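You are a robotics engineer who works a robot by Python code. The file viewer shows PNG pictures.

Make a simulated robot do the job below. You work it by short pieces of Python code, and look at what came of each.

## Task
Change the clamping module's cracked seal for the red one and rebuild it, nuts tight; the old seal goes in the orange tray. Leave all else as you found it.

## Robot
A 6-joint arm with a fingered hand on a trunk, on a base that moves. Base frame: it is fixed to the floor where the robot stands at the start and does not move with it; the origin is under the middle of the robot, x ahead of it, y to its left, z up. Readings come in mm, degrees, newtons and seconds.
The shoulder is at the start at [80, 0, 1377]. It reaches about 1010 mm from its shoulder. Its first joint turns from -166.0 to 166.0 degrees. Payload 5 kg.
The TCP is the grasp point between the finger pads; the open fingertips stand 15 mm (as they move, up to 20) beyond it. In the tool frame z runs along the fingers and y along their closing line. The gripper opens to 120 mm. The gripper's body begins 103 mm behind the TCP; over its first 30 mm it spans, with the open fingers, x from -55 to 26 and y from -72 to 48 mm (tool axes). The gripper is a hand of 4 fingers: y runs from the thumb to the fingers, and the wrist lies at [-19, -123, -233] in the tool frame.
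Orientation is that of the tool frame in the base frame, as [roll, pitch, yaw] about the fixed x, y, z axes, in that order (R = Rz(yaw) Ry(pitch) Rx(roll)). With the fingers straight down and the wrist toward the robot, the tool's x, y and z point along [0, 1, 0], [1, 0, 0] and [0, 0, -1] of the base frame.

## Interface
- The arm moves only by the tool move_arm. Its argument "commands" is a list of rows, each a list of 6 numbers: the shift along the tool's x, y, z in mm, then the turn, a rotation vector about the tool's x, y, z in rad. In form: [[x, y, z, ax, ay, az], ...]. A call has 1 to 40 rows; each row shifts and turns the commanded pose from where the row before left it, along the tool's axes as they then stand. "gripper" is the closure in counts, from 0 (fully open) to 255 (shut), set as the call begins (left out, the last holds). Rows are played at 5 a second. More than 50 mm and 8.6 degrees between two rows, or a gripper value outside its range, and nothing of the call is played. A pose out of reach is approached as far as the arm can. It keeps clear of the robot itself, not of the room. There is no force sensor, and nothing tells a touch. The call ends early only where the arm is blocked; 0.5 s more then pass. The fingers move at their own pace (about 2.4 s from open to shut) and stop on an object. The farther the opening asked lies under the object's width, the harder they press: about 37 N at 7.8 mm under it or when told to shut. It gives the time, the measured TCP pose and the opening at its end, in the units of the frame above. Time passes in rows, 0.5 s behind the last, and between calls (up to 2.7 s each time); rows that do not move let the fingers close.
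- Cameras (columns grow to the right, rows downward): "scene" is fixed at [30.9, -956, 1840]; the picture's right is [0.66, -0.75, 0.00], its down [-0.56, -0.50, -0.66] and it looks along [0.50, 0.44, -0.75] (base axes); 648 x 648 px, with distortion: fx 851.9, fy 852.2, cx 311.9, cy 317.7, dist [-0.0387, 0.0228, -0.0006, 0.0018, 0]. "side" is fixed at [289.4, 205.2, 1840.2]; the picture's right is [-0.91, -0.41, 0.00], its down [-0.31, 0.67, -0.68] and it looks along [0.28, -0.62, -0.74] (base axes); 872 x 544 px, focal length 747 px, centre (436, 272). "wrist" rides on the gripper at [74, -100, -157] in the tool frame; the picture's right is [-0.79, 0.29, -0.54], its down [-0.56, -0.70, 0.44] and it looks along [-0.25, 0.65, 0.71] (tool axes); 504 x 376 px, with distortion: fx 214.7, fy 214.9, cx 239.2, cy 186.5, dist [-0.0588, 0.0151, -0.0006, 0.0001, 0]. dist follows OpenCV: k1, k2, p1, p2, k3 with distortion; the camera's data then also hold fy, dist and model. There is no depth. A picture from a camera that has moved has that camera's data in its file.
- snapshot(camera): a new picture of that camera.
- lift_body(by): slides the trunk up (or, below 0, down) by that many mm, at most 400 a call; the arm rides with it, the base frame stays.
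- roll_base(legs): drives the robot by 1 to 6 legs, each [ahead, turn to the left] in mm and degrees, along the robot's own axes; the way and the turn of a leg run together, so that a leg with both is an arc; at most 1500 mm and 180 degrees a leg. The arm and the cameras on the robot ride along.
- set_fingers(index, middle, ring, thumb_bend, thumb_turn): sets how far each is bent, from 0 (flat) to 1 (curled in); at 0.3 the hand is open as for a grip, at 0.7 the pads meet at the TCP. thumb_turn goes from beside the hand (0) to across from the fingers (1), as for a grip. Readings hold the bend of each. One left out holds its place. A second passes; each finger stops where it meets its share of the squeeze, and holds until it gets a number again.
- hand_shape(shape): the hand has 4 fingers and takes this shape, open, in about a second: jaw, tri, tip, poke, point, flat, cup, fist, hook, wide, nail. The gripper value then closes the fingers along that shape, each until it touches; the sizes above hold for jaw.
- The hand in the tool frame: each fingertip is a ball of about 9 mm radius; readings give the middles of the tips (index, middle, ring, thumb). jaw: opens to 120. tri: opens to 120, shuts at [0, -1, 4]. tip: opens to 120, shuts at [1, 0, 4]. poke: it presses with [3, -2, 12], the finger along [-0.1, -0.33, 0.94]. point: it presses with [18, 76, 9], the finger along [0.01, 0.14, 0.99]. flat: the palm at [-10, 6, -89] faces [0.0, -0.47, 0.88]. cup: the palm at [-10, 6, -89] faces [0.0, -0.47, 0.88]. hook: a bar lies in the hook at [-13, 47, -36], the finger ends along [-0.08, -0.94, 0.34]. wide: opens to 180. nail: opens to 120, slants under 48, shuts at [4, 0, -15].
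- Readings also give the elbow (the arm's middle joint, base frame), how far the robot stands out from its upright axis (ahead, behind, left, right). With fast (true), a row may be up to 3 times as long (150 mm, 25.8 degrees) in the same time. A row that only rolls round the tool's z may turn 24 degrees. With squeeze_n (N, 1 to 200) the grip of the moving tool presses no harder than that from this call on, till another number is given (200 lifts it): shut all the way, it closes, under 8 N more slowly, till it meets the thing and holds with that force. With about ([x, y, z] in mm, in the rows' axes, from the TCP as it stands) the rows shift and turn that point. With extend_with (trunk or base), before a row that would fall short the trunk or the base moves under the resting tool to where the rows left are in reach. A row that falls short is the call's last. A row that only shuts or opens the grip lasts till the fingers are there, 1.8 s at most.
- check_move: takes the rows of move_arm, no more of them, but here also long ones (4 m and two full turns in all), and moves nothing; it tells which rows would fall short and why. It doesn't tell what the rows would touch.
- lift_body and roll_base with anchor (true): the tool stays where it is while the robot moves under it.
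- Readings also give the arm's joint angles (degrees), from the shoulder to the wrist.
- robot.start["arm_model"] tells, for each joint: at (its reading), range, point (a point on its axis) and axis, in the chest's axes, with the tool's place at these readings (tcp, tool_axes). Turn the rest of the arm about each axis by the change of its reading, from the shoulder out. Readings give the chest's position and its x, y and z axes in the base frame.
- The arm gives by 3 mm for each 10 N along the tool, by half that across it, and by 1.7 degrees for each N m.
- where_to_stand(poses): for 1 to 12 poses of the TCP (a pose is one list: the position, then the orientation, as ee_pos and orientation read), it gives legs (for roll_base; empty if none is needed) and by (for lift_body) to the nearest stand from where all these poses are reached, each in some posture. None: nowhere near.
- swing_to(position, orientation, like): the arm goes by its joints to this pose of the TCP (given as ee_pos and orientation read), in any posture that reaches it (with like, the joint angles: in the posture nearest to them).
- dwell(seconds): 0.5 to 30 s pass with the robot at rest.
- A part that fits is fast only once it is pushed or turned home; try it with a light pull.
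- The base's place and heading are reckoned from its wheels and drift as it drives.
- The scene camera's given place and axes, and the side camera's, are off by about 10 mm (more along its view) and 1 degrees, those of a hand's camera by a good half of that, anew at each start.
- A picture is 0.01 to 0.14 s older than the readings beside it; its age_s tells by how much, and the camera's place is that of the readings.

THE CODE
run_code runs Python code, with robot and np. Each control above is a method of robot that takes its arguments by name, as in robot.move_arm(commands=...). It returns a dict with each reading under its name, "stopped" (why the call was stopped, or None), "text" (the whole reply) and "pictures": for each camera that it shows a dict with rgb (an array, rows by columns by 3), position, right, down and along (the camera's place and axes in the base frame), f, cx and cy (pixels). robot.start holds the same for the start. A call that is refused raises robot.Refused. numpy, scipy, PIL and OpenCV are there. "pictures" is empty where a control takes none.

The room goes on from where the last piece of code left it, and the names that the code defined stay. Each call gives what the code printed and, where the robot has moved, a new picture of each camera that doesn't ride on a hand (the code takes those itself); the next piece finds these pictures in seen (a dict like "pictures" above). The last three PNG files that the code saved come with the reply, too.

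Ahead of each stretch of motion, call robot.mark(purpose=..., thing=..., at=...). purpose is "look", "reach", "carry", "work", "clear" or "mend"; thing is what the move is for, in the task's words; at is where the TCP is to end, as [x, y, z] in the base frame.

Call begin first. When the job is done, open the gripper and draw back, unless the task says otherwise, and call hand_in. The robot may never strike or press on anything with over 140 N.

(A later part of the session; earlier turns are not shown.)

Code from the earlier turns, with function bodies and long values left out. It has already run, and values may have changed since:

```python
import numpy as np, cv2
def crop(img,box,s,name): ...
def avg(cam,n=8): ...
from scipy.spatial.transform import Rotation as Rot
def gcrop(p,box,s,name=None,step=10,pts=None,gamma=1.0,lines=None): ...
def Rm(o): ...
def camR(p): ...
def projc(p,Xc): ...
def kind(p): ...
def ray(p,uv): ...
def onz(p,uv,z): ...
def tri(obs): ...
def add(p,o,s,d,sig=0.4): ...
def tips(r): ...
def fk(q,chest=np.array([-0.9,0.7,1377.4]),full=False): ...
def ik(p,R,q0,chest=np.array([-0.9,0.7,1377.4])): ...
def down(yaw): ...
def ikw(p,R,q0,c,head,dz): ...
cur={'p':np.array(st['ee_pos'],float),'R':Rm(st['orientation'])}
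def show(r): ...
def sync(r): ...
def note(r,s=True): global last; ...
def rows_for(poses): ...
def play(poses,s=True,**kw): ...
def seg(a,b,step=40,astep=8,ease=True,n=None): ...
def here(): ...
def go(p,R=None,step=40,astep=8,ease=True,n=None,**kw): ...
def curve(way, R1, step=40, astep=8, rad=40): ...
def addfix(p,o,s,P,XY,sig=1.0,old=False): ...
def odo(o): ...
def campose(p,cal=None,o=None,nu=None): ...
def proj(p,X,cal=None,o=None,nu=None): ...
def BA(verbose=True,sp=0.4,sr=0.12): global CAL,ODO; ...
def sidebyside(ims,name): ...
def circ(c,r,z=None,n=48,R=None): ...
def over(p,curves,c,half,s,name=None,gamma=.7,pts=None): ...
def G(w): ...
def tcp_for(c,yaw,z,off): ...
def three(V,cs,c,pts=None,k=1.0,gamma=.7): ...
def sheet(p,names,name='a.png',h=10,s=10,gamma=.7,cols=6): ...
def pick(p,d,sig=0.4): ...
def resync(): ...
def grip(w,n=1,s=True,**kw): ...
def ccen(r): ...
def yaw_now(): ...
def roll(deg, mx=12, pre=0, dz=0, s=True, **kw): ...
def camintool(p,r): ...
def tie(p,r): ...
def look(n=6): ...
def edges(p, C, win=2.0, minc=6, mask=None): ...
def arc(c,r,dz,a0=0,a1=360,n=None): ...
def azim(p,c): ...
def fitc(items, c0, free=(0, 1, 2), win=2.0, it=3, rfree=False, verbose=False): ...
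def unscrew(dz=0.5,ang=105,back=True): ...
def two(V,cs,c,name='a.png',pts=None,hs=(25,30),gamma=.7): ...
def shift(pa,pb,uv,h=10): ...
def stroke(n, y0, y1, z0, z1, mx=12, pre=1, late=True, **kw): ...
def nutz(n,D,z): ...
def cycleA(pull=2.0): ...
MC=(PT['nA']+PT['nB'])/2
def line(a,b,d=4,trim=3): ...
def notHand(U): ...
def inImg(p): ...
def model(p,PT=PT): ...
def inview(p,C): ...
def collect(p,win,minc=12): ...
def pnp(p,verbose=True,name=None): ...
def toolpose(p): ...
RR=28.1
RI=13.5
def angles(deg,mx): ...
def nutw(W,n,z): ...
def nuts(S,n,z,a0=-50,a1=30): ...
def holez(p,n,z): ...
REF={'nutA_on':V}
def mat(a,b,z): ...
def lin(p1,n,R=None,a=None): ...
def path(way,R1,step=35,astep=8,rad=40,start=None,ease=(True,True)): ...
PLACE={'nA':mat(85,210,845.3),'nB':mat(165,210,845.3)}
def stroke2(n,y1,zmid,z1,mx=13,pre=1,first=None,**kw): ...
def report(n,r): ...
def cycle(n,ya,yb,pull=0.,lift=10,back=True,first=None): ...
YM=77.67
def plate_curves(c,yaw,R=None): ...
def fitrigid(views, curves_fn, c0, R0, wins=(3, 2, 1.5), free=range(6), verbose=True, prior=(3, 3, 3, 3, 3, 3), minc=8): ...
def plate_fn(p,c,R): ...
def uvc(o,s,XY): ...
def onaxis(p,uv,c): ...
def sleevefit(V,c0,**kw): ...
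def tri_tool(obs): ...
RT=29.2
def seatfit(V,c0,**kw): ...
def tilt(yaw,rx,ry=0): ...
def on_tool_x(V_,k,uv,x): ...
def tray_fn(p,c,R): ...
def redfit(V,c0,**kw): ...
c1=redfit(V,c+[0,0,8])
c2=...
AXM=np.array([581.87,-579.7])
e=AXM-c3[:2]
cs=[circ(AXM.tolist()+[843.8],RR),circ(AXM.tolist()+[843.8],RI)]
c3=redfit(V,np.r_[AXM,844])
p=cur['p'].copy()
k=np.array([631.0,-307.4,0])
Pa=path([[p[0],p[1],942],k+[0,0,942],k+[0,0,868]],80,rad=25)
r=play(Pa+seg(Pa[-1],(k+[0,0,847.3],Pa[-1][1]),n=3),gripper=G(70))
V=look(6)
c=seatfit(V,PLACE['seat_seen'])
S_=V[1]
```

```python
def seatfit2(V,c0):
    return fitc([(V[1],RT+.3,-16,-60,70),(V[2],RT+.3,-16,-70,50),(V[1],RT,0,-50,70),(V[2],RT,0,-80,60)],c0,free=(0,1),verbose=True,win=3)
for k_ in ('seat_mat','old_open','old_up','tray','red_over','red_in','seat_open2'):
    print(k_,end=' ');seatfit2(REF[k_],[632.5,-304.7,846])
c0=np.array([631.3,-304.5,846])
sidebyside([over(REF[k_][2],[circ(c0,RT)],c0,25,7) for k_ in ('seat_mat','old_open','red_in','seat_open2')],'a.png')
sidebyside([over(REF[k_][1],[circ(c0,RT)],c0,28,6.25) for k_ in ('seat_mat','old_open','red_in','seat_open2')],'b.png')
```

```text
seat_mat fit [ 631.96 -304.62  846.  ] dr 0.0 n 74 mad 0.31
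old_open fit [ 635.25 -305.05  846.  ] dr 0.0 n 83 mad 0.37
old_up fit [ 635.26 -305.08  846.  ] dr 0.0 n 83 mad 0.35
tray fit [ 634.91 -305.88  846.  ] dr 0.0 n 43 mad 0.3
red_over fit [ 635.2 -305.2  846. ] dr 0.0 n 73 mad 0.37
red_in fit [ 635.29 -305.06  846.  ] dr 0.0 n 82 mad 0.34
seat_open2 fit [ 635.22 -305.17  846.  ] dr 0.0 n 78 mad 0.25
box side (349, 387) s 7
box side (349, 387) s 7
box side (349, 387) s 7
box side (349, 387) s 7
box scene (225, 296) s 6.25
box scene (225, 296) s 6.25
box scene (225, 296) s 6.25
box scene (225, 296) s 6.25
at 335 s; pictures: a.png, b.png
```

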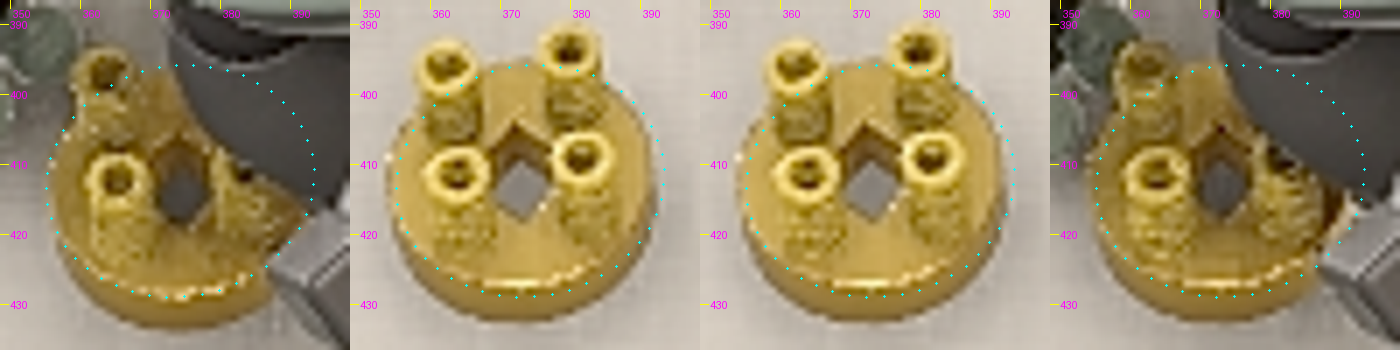

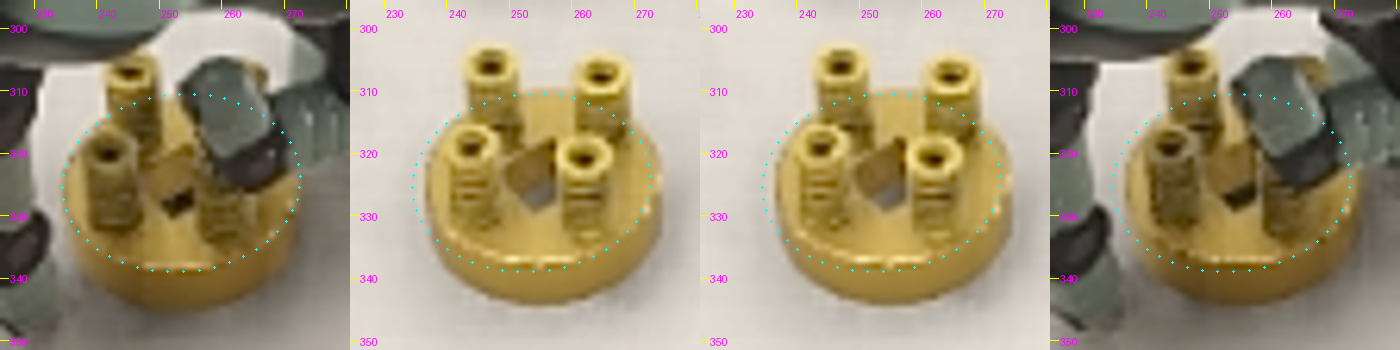

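```python
p=cur['p']+[3.5,-0.4,0]
r=play([(p,cur['R'])],s=False)
r=grip(42,2,squeeze_n=18);print(ccen(r))
V=look(6);pnp(V[0]);print(toolpose(V[0])[0],cur['p']);REF['seat_grip2']=V;c=seatfit2(V,[635,-305,846])
robot.mark(purpose='carry',thing='brass spring seat of the clamping module',at=[582,-580,860])
r=play([(p+[0,0,dz],cur['R']) for dz in (2,5,10)],s=False)
V=look(4);pnp(V[0]);c1=seatfit(V,c+[0,0,9]);print(toolpose(V[0])[0],cur['p'],ccen(r))
sidebyside([gcrop(REF['seat_grip2'][0],(190,185,290,285),7,gamma=.7),gcrop(V[0],(190,185,290,285),7,gamma=.7)],'b.png')
if c1[2]>c[2]+6:
    p=cur['p'].copy();k=np.array([582.3,-581.5,0])
    Pa=path([[p[0],p[1],942],k+[0,0,942],k+[0,0,886]],None,step=24,rad=22)
    r=play(Pa);print(ccen(r))
    V=look(8);pnp(V[0]);c2=seatfit(V,np.r_[AXM,885],win=3);print(toolpose(V[0])[0],cur['p']);REF['seat_over']=V
    cs=[circ(c2,RT)]
    sidebyside([over(V[1],cs,c2,35,10),over(V[2],cs,c2,28,12.5)],'a.png')
    sidebyside([gcrop(REF['seat_up'][0],(190,185,290,285),7,gamma=.7),gcrop(V[0],(190,185,290,285),7,gamma=.7)],'c.png')
```

```text
t 336.9 pos [634.6, -305.0, 847.5] ori [179.9, 0.2, 80.0] w 48.8 stop None
   tips [[11.4, 34.5, 5.1], [-11.3, 33.6, 3.8], [-33.2, -6.6, -74.0], [-0.7, -33.4, 2.7]] bend [0.53, 0.53, 1.0, 0.55, 1.0]
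   q [-41.1, 10.4, 0.0, 72.4, -27.6, -55.6, 49.2] chest [44.5, -502.4, 1555.3] cmd-meas [-0.1 -2.8 -0.2] [ 0.2  0.1 -0. ]
(array([1.35, 1.26]), np.float64(34.723387841906025))
pnp [ 0.92 -0.76 -2.08  0.06 -0.1   0.06] sd [0.07 0.1  0.17 0.06 0.04 0.03] n 188 mad 0.12 
[ 635.52 -305.76  845.42] [ 634.5 -307.8  847.3]
fit [ 638.16 -305.54  846.  ] dr 0.0 n 72 mad 0.32
pnp [ 1.35  1.01 -2.36 -0.01  0.01  0.02] sd [0.07 0.11 0.18 0.07 0.04 0.03] n 208 mad 0.12 
fit [ 635.06 -306.06  858.86] dr 0.0 n 57 mad 0.36
[ 634.76 -305.59  855.44] [ 634.5 -307.8  857.3] (array([0.4 , 0.45]), np.float64(35.15400793569654))
t 343.5 pos [581.8, -579.1, 886.8] ori [-180.0, 0.2, 80.1] w 48.6 stop None
   tips [[12.4, 33.9, 4.2], [-10.6, 34.2, 4.7], [-33.4, -4.5, -77.5], [0.4, -34.1, 3.0]] bend [0.53, 0.53, 1.0, 0.55, 1.0]
   q [-2.3, -5.5, 0.0, 97.7, -0.3, -55.1, 0.2] chest [44.8, -502.7, 1555.3] cmd-meas [ 0.5 -2.4 -0.8] [ 0.2 -0.  -0.1]
(array([0.47, 0.95]), np.float64(35.04685128847649))
pnp [ 0.17 -0.87 -2.15  0.05 -0.13 -0.12] sd [0.12 0.2  0.37 0.1  0.07 0.06] n 153 mad 0.12 
fit [ 583.49 -580.41  884.49] dr 0.0 n 68 mad 0.13
[ 581.92 -580.    884.66] [ 582.3 -581.5  886. ]
box scene (341, 392) s 10
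box side (447, 254) s 12.5
at 343 s; pictures: scene, side, b.png, a.png, c.png
```

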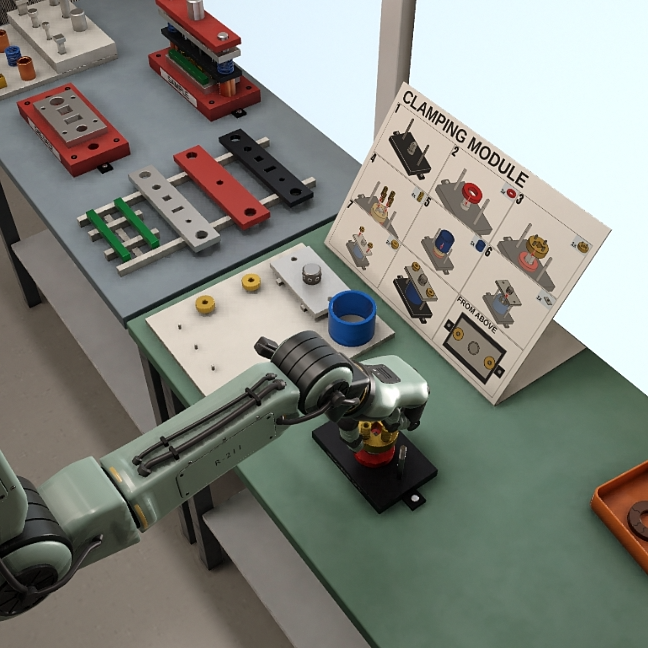

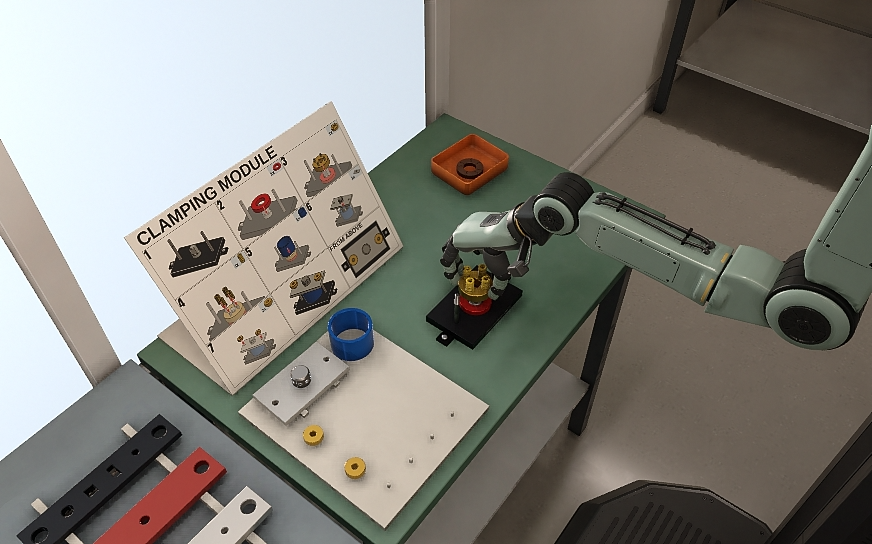

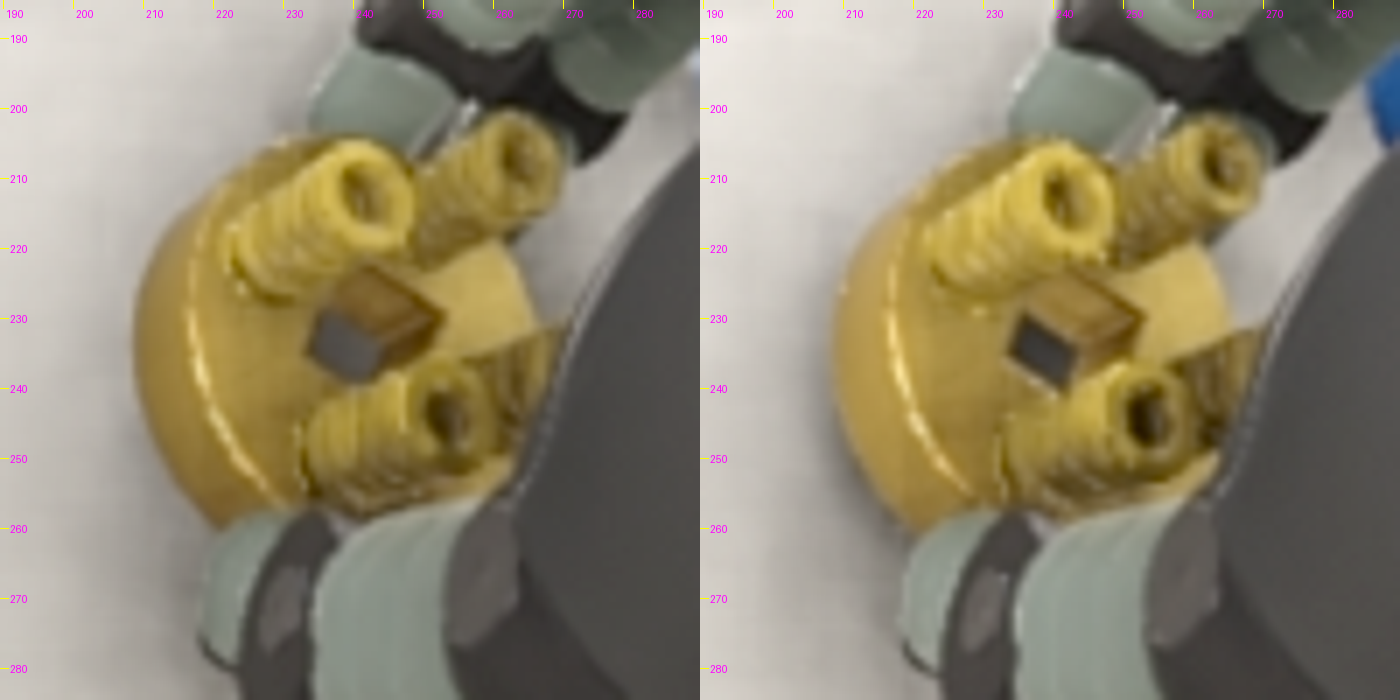

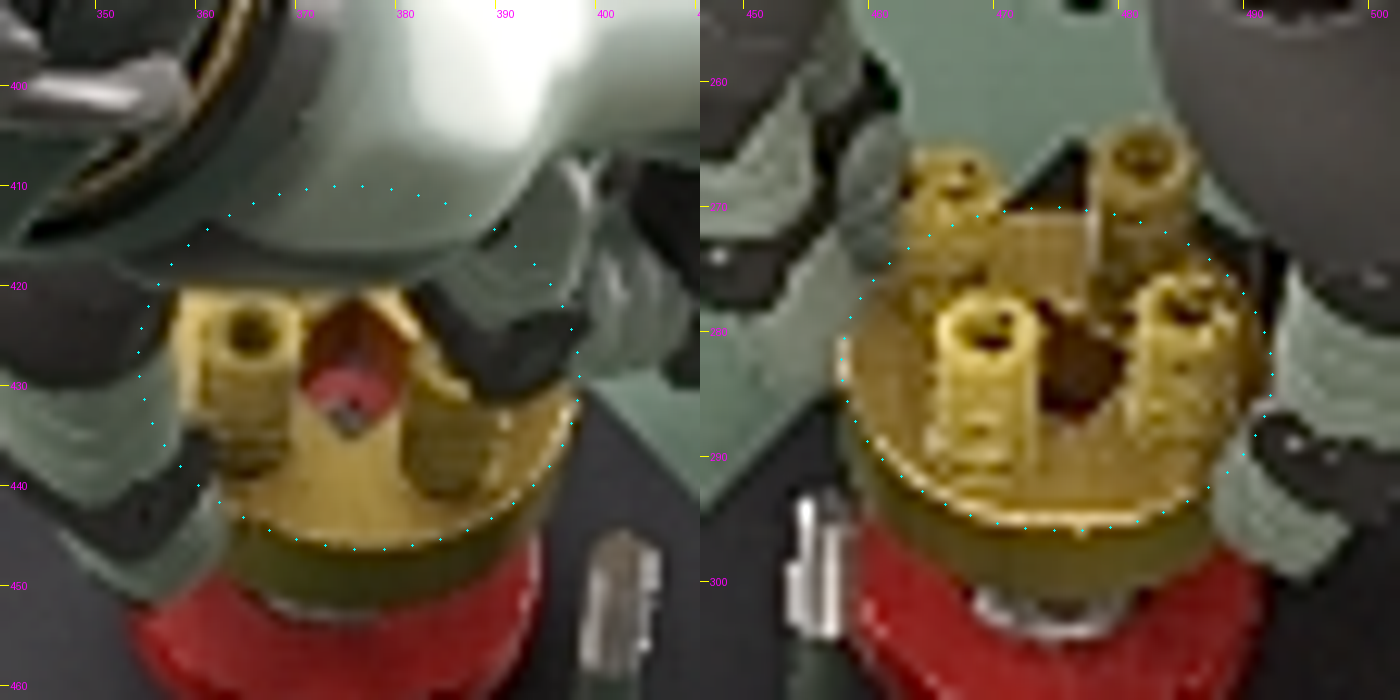

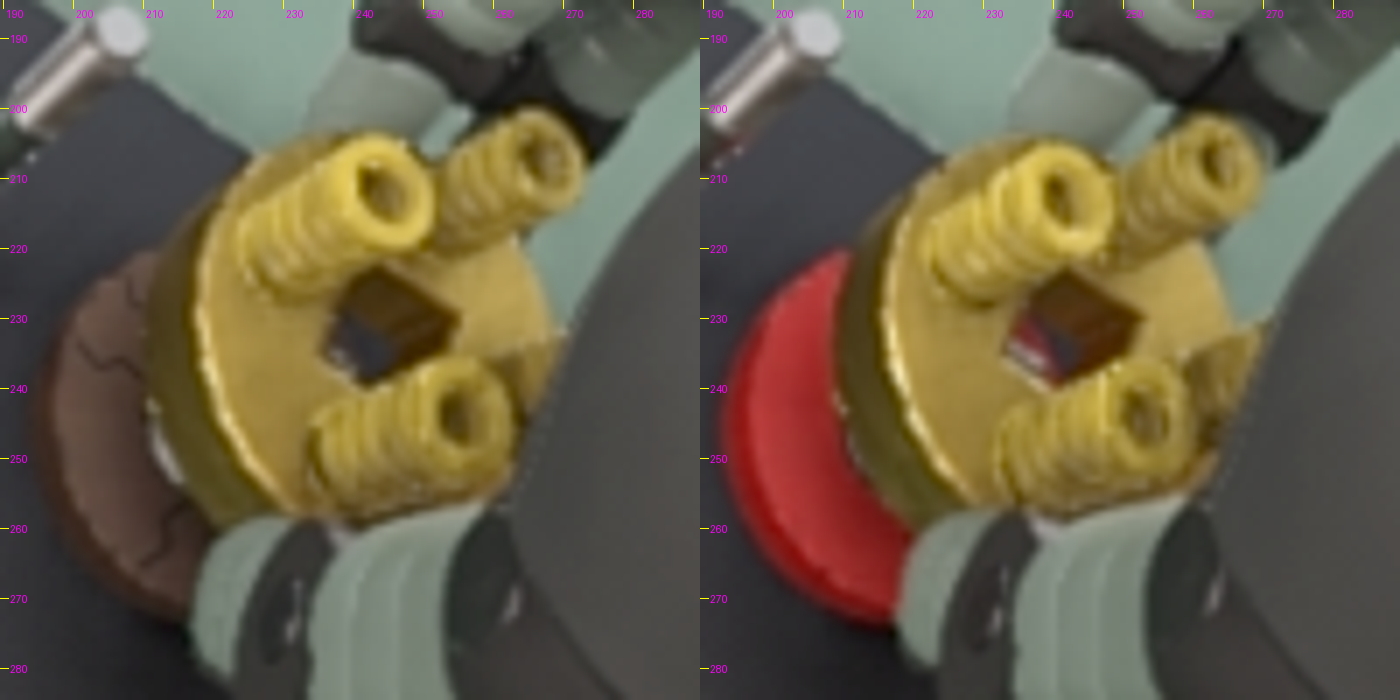

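```python
def noMask(p):
    return inImg(p)
HS=8.7
def seat_fn(p,c,R):
    t,_=campose(p);tl=R.T@(t-c);az=np.degrees(np.arctan2(tl[1],tl[0]));k=kind(p);out=[]
    a0,a1={'wrist':(-60,60),'scene':(-40,90),'side':(-90,60)}[k]
    out.append(arc([0,0,0],RT,0,az+a0,az+a1))
    if k=='wrist':
        out.append(arc([0,0,0],RT,0,az+150,az+200));out.append(arc([0,0,0],RT+.3,-16,az-45,az+35))
        Q=[np.array([u*HS,v*HS,0]) for u,v in ((1,-1),(1,1),(-1,1),(-1,-1))]
        for i in range(4): out.append(line(Q[i],Q[(i+1)%4],1,2))
        for u,v in ((19,0),(0,19),(0,-19)): out.append(arc([u,v,0],3.6,25,0,360,24))
    return out
for k_,z in (('seat_up',885.4),('seat_over',884.5)):
    V_=REF[k_];V_[0]['mask']=noMask(V_[0])
    cc,RR_=fitrigid(list(V_),seat_fn,[583.4,-580.5,z],Rm([0,0,YM]),wins=(2,1.5,1.2),prior=(3,3,3,2,2,4));del V_[0]['mask']
    REF[k_+'_fit']=(cc,RR_)
ims=[]
for k_ in ('seat_up','seat_over'):
    cc,RR_=REF[k_+'_fit'];p_=REF[k_][0]
    ims.append(over(p_,[cc+L@RR_.T for L in seat_fn(p_,cc,RR_)],cc,35,10))
sidebyside(ims,'a.png')
# the post's own turn, from the wrist picture with the seal on
def post_fn(p,c,R):
    Q=[np.array([u*8,v*8,0]) for u,v in ((1,-1),(1,1),(-1,1),(-1,-1))]
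    return [line(Q[i],Q[(i+1)%4],1,2) for i in range(4)]
V_=REF['old_open'];V_[0]['mask']=noMask(V_[0]);fitrigid([V_[0],REF['post'][1],REF['post'][2]],post_fn,np.r_[AXM,863],Rm([0,0,YM]),wins=(1.5,1.2),free=(0,1,2,5));del V_[0]['mask']
```

```text
rigid [ 583.5  -580.77  885.19] rpy [-1.4   0.7  78.11] up [-1.23  0.97] sd [0.23 0.22 0.3  0.42 0.49 0.46] n {'scene': 19, 'side': 25, 'wrist': 164} mad 0.3
rigid [ 583.49 -580.78  884.21] rpy [-1.43  1.19 79.02] up [-1.18  1.44] sd [0.29 0.22 0.33 0.51 0.56 0.54] n {'scene': 19, 'side': 23, 'wrist': 155} mad 0.32
box wrist (210, 197) s 10
box wrist (208, 197) s 10
rigid [ 582.2  -579.77  863.01] rpy [ 0.    0.   76.47] up [0. 0.] sd [0.17 0.13 0.21 1.27] n {'scene': 64, 'side': 61, 'wrist': 64} mad 0.18
at 343 s; pictures: a.png
```

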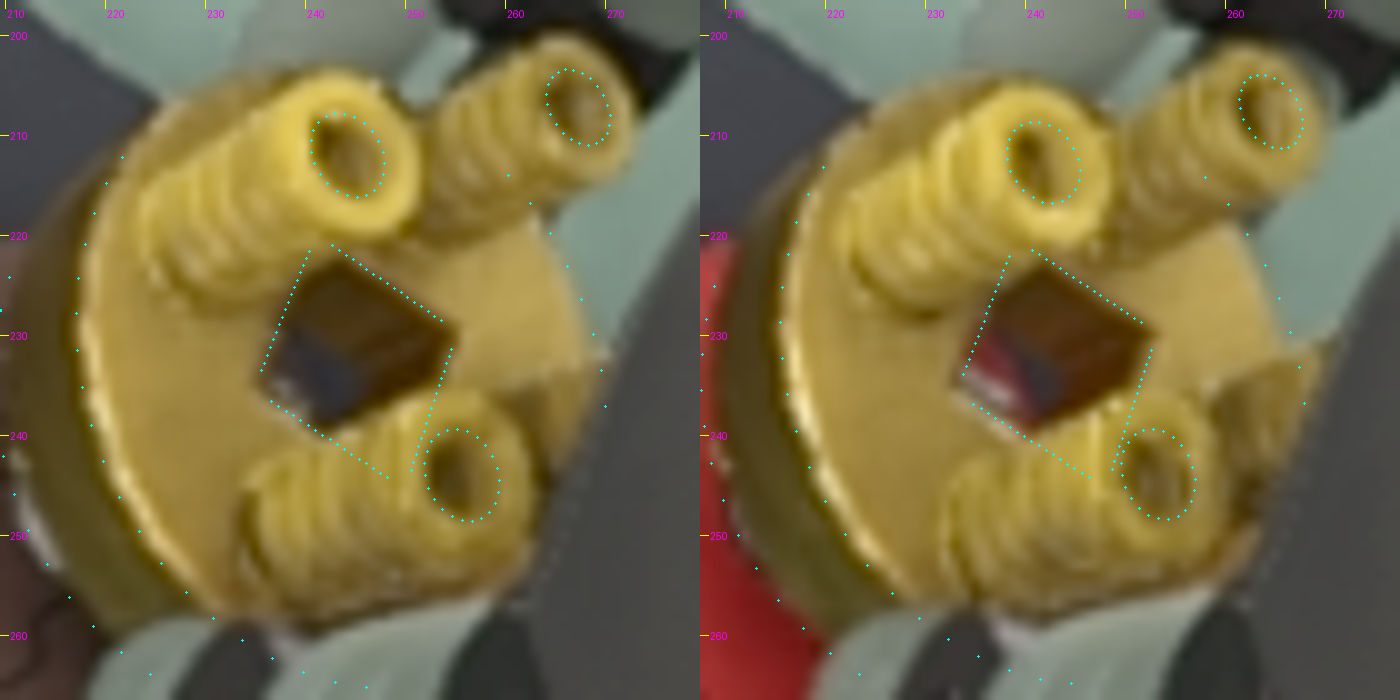

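```python
print(Rot.from_matrix(cur['R']).as_euler('xyz',degrees=True))
V=look();pnp(V[0]);print(toolpose(V[0])[0],Rot.from_matrix(toolpose(V[0])[1]).as_euler('xyz',degrees=True))
c=seatfit(V,[583.5,-580.6,884.3])
three(V,[circ(c,RT)] ,c,k=1.0)
```

```text
[180.   0.  80.]
pnp [ 0.16 -0.89 -2.16  0.05 -0.13 -0.12] sd [0.13 0.2  0.37 0.1  0.07 0.06] n 152 mad 0.12 
[ 581.92 -580.01  884.65] [179.88   0.12  79.98]
fit [ 583.52 -580.43  884.46] dr 0.0 n 68 mad 0.13
box scene (326, 377) s 10.0
box side (435, 242) s 12.5
box wrist (181, 170) s 8.0
at 343 s; pictures: a.png, b.png, c.png
```

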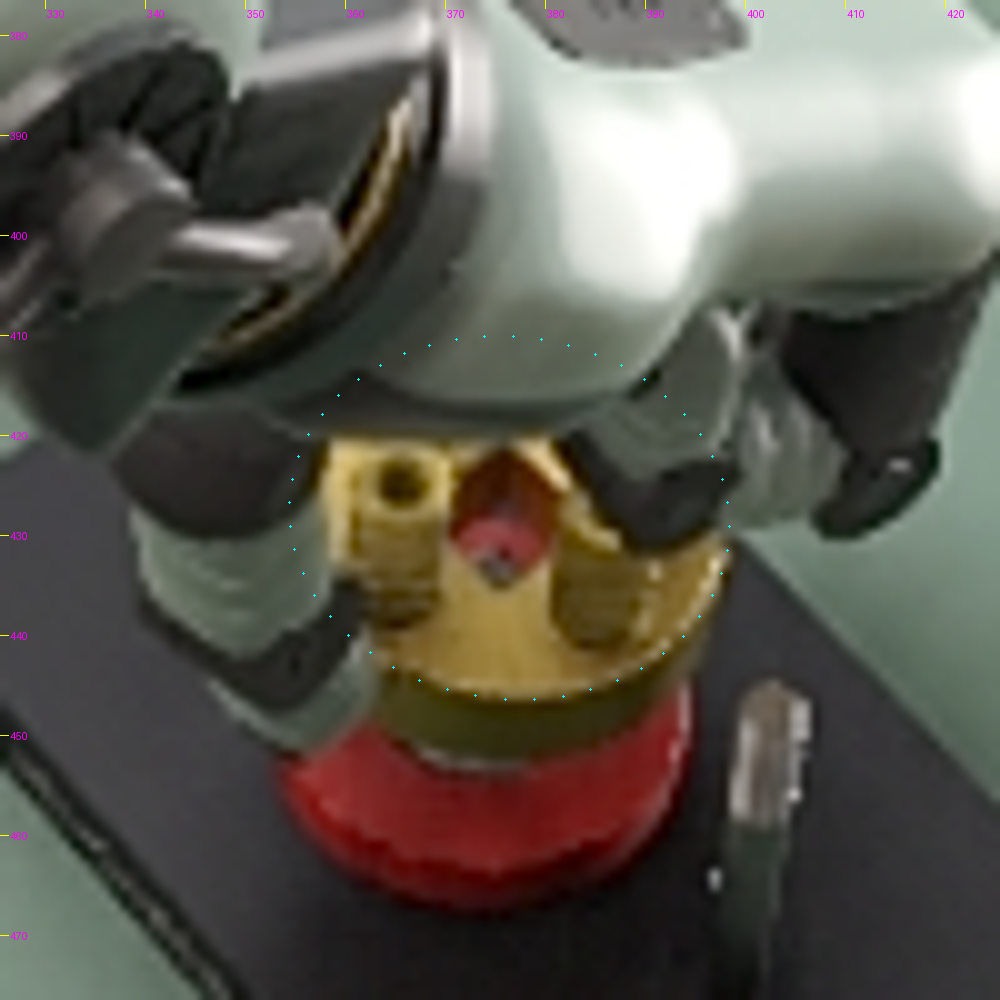

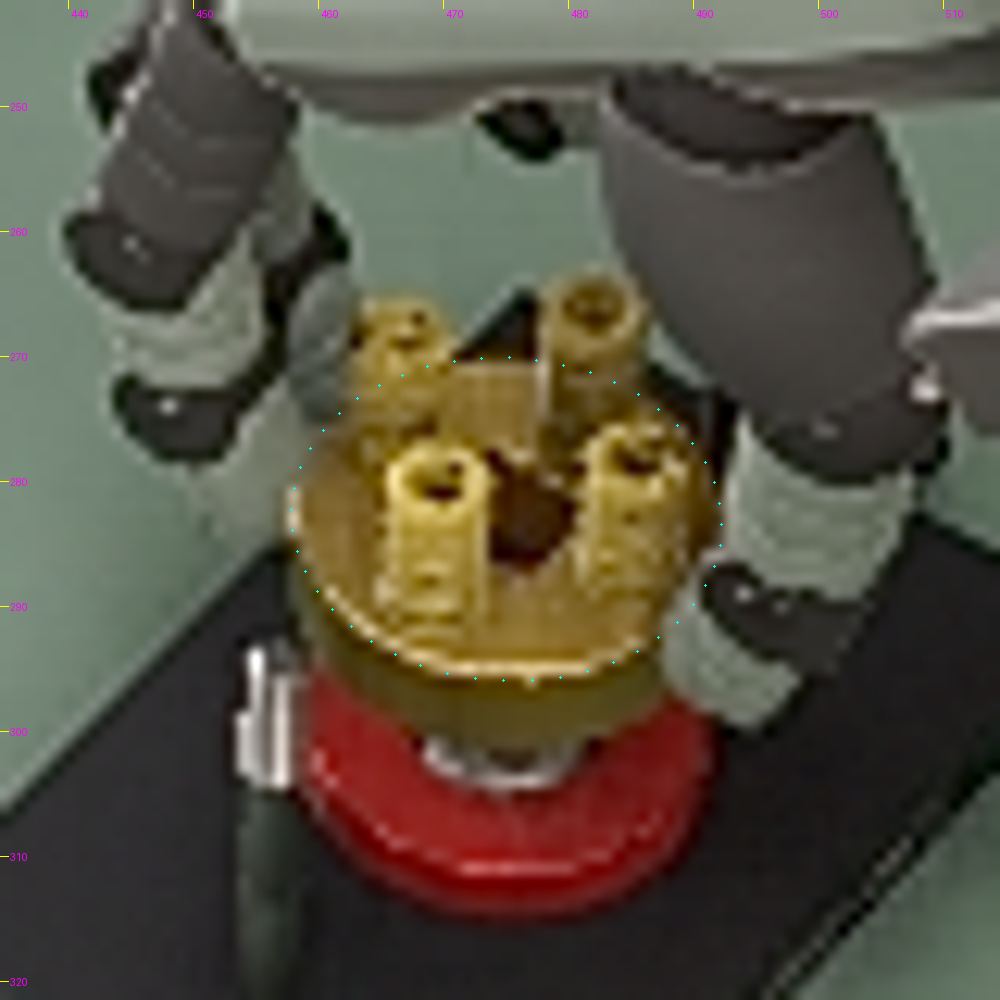

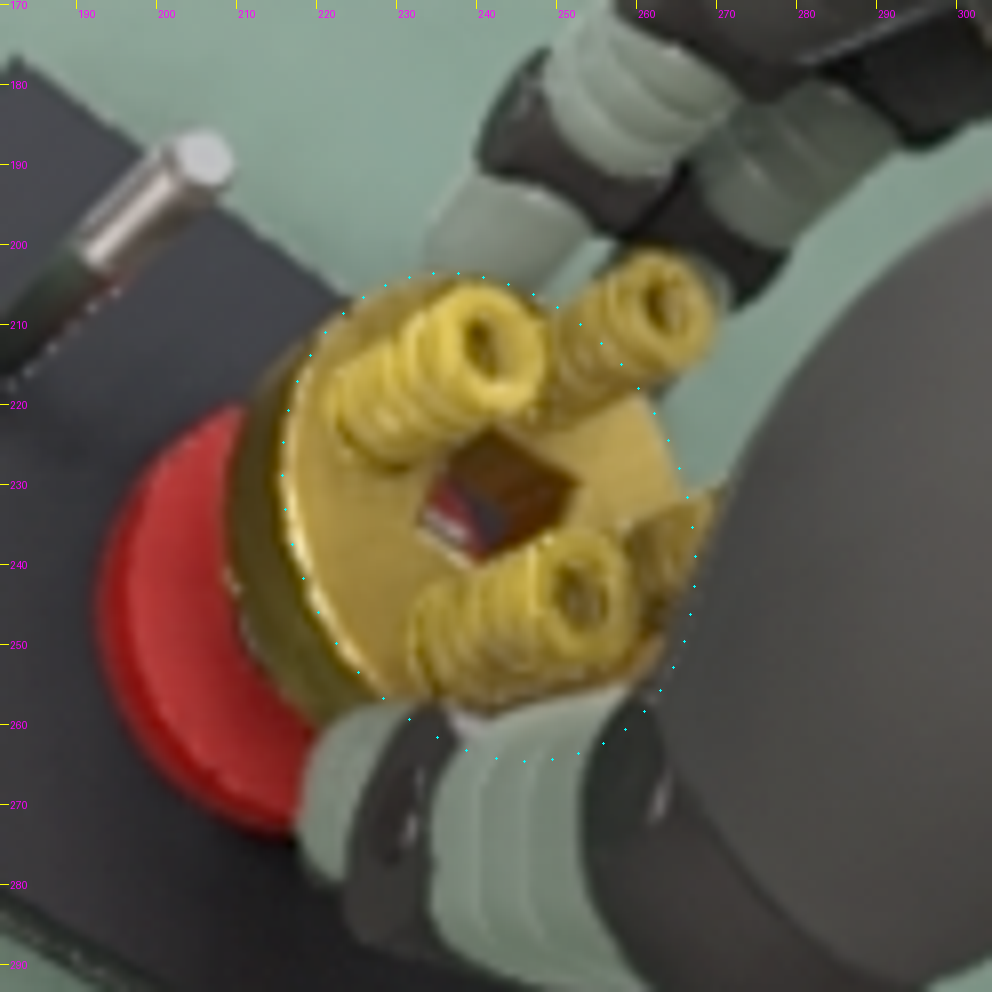

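```python
robot.mark(purpose='carry',thing='brass seat with its springs',at=[580.85,-580.75,860.5])
P=lin([580.85,-580.75,885.3],2,down(78.9))
P+=lin([580.85,-580.75,877],4,a=P[-1])
r=play(P)
V=look();pnp(V[0]);print(toolpose(V[0])[0],Rot.from_matrix(toolpose(V[0])[1]).as_euler('xyz',degrees=True))
c=seatfit(V,[582.1,-579.7,875.5])
fitrigid(list(V),seat_fn,c,Rm([0,0,78]))
three(V,[circ(c,RT)] ,c,k=1.0)
```

```text
t 344.9 pos [580.4, -578.3, 878.8] ori [180.0, 0.2, 78.6] w 48.6 stop None
   tips [[12.4, 33.9, 4.2], [-10.6, 34.2, 4.7], [-33.4, -4.5, -77.5], [0.4, -34.1, 3.0]] bend [0.53, 0.53, 1.0, 0.55, 1.0]
   q [-2.9, -5.7, 0.0, 96.4, -1.9, -53.8, 2.8] chest [44.9, -502.6, 1555.3] cmd-meas [ 0.5 -2.5 -1.8] [ 0.2 -0.   0.3]
pnp [ 0.25 -0.47 -1.84 -0.07 -0.19 -0.14] sd [0.17 0.47 0.29 0.33 0.21 0.11] n 147 mad 0.12 
[ 580.59 -578.78  877.01] [179.8    0.23  78.46]
fit [ 582.18 -579.35  876.64] dr 0.0 n 65 mad 0.13
rigid [ 582.3  -579.88  877.43] rpy [-2.22  2.21 78.11] up [-1.72  2.62] sd [0.64 0.36 0.54 1.18 2.48 4.93] n {'scene': 20, 'side': 24, 'wrist': 14} mad 0.19
box scene (324, 381) s 10.0
box side (435, 246) s 12.5
box wrist (181, 170) s 8.0
at 345 s; pictures: scene, side, a.png, b.png, c.png
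```

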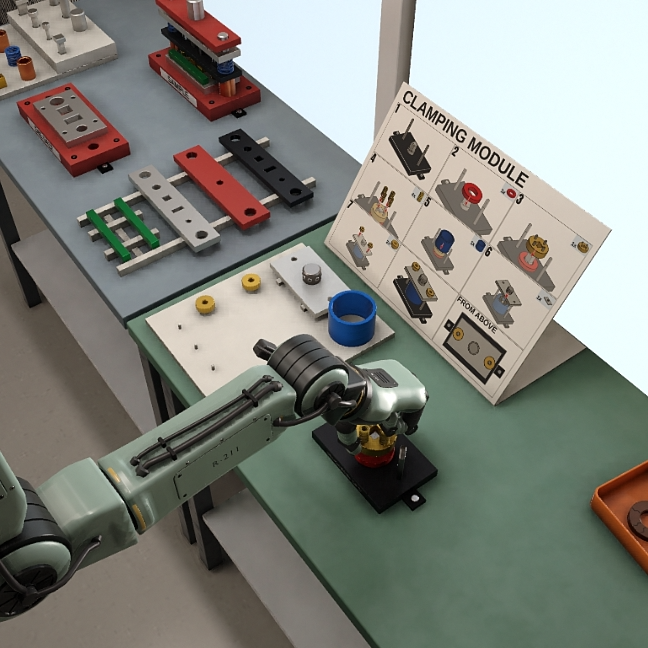

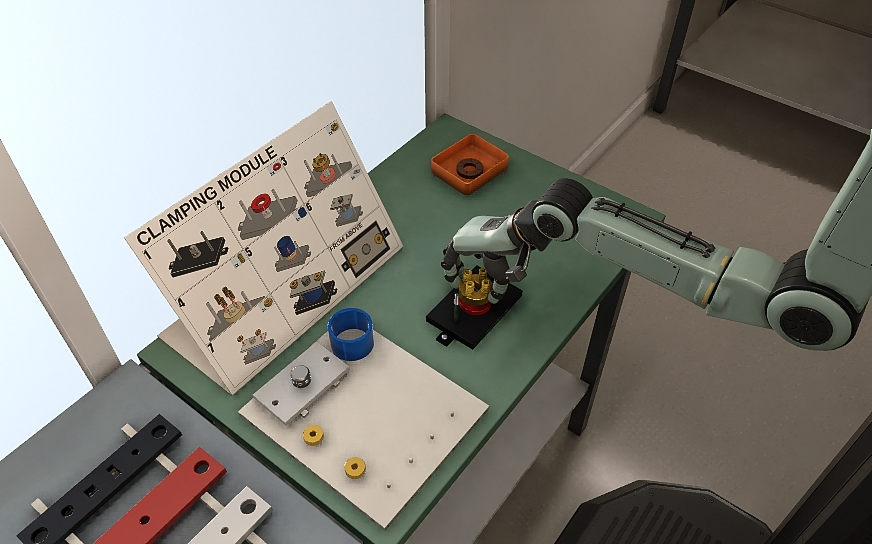

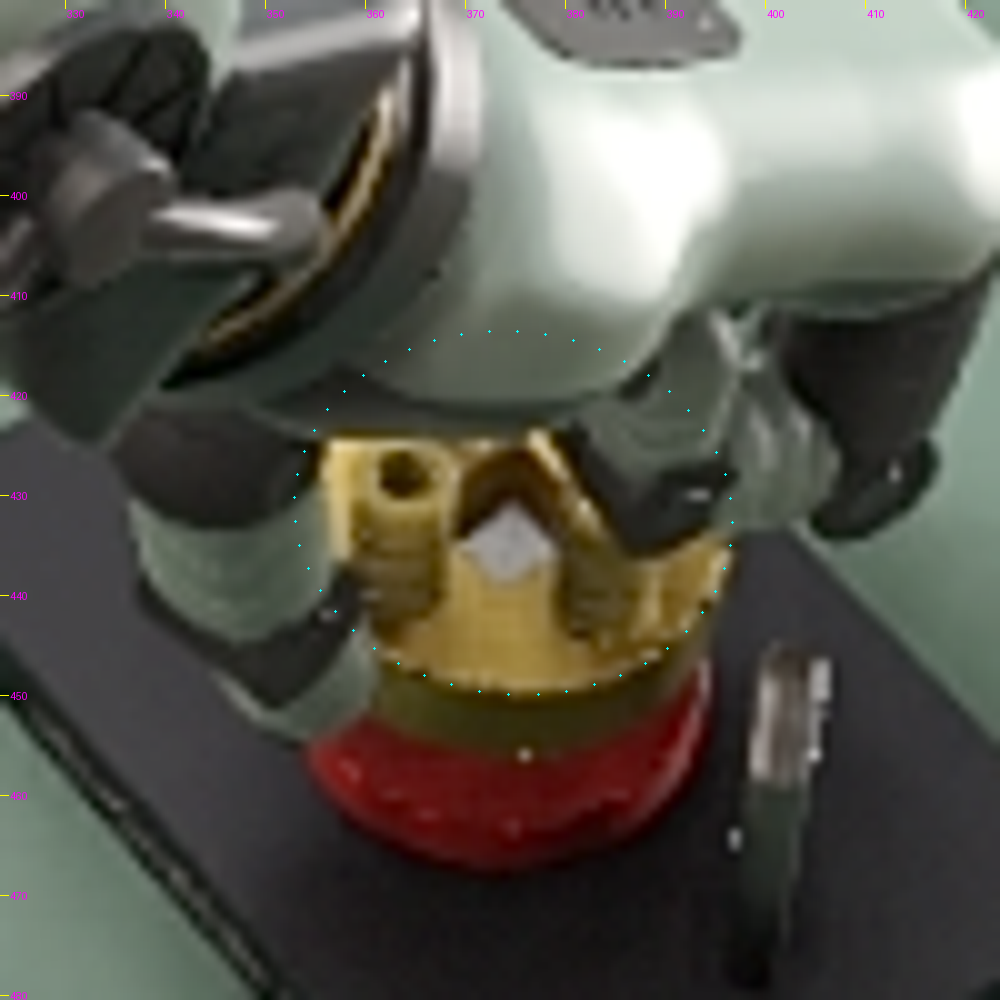

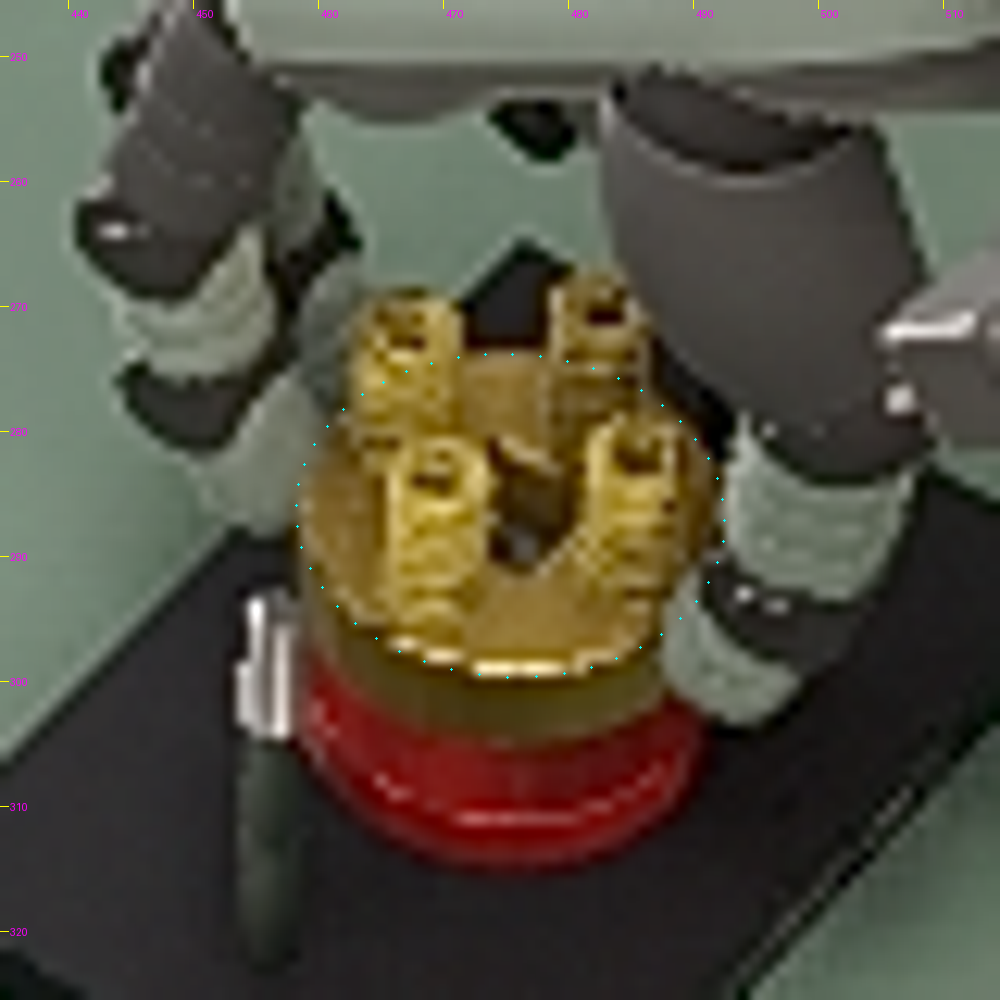

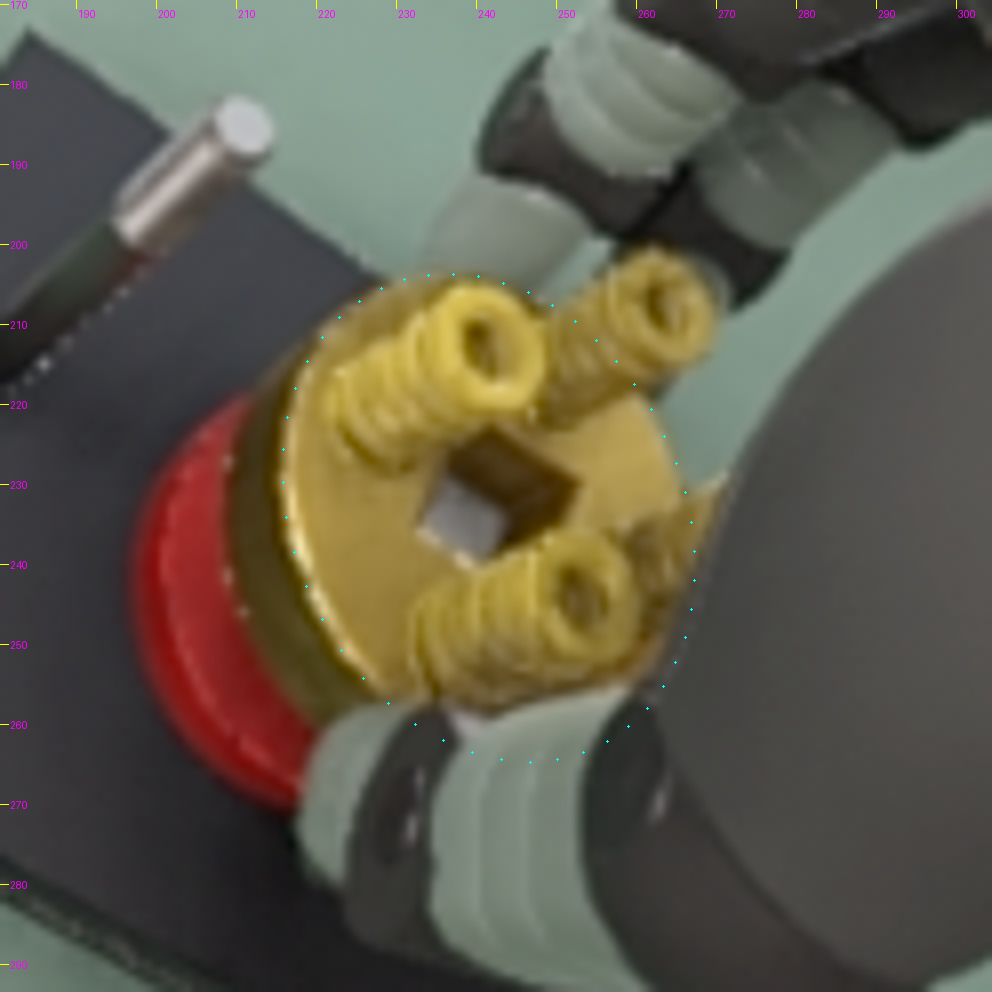

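```python
r=go([580.85,-580.9,859.8],n=6)
V=look();pnp(V[0]);print(toolpose(V[0])[0],Rot.from_matrix(toolpose(V[0])[1]).as_euler('xyz',degrees=True))
c=seatfit(V,[582.1,-579.7,860])
three(V,[circ(c,RT)] ,c,k=1.0)
```

```text
t 346.3 pos [581.5, -578.1, 861.8] ori [179.9, 0.2, 78.6] w 48.6 stop None
   tips [[11.9, 35.1, 5.2], [-10.6, 34.2, 4.7], [-33.4, -4.5, -77.5], [0.4, -34.1, 3.0]] bend [0.53, 0.53, 1.0, 0.55, 1.0]
   q [-2.9, -5.5, 0.0, 93.4, -2.0, -50.8, 2.9] chest [44.8, -502.6, 1555.4] cmd-meas [-0.6 -2.8 -2. ] [0.2 0.1 0.3]
pnp [-0.98 -0.78 -1.82 -0.03 -0.07 -0.18] sd [0.13 0.4  0.27 0.32 0.19 0.11] n 148 mad 0.12 
[ 580.48 -578.9   860.  ] [179.83   0.21  78.42]
fit [ 582.18 -579.61  859.5 ] dr 0.0 n 65 mad 0.13
box scene (324, 388) s 10.0
box side (434, 252) s 12.5
box wrist (181, 170) s 8.0
at 346 s; pictures: scene, side, a.png, b.png, c.png
```

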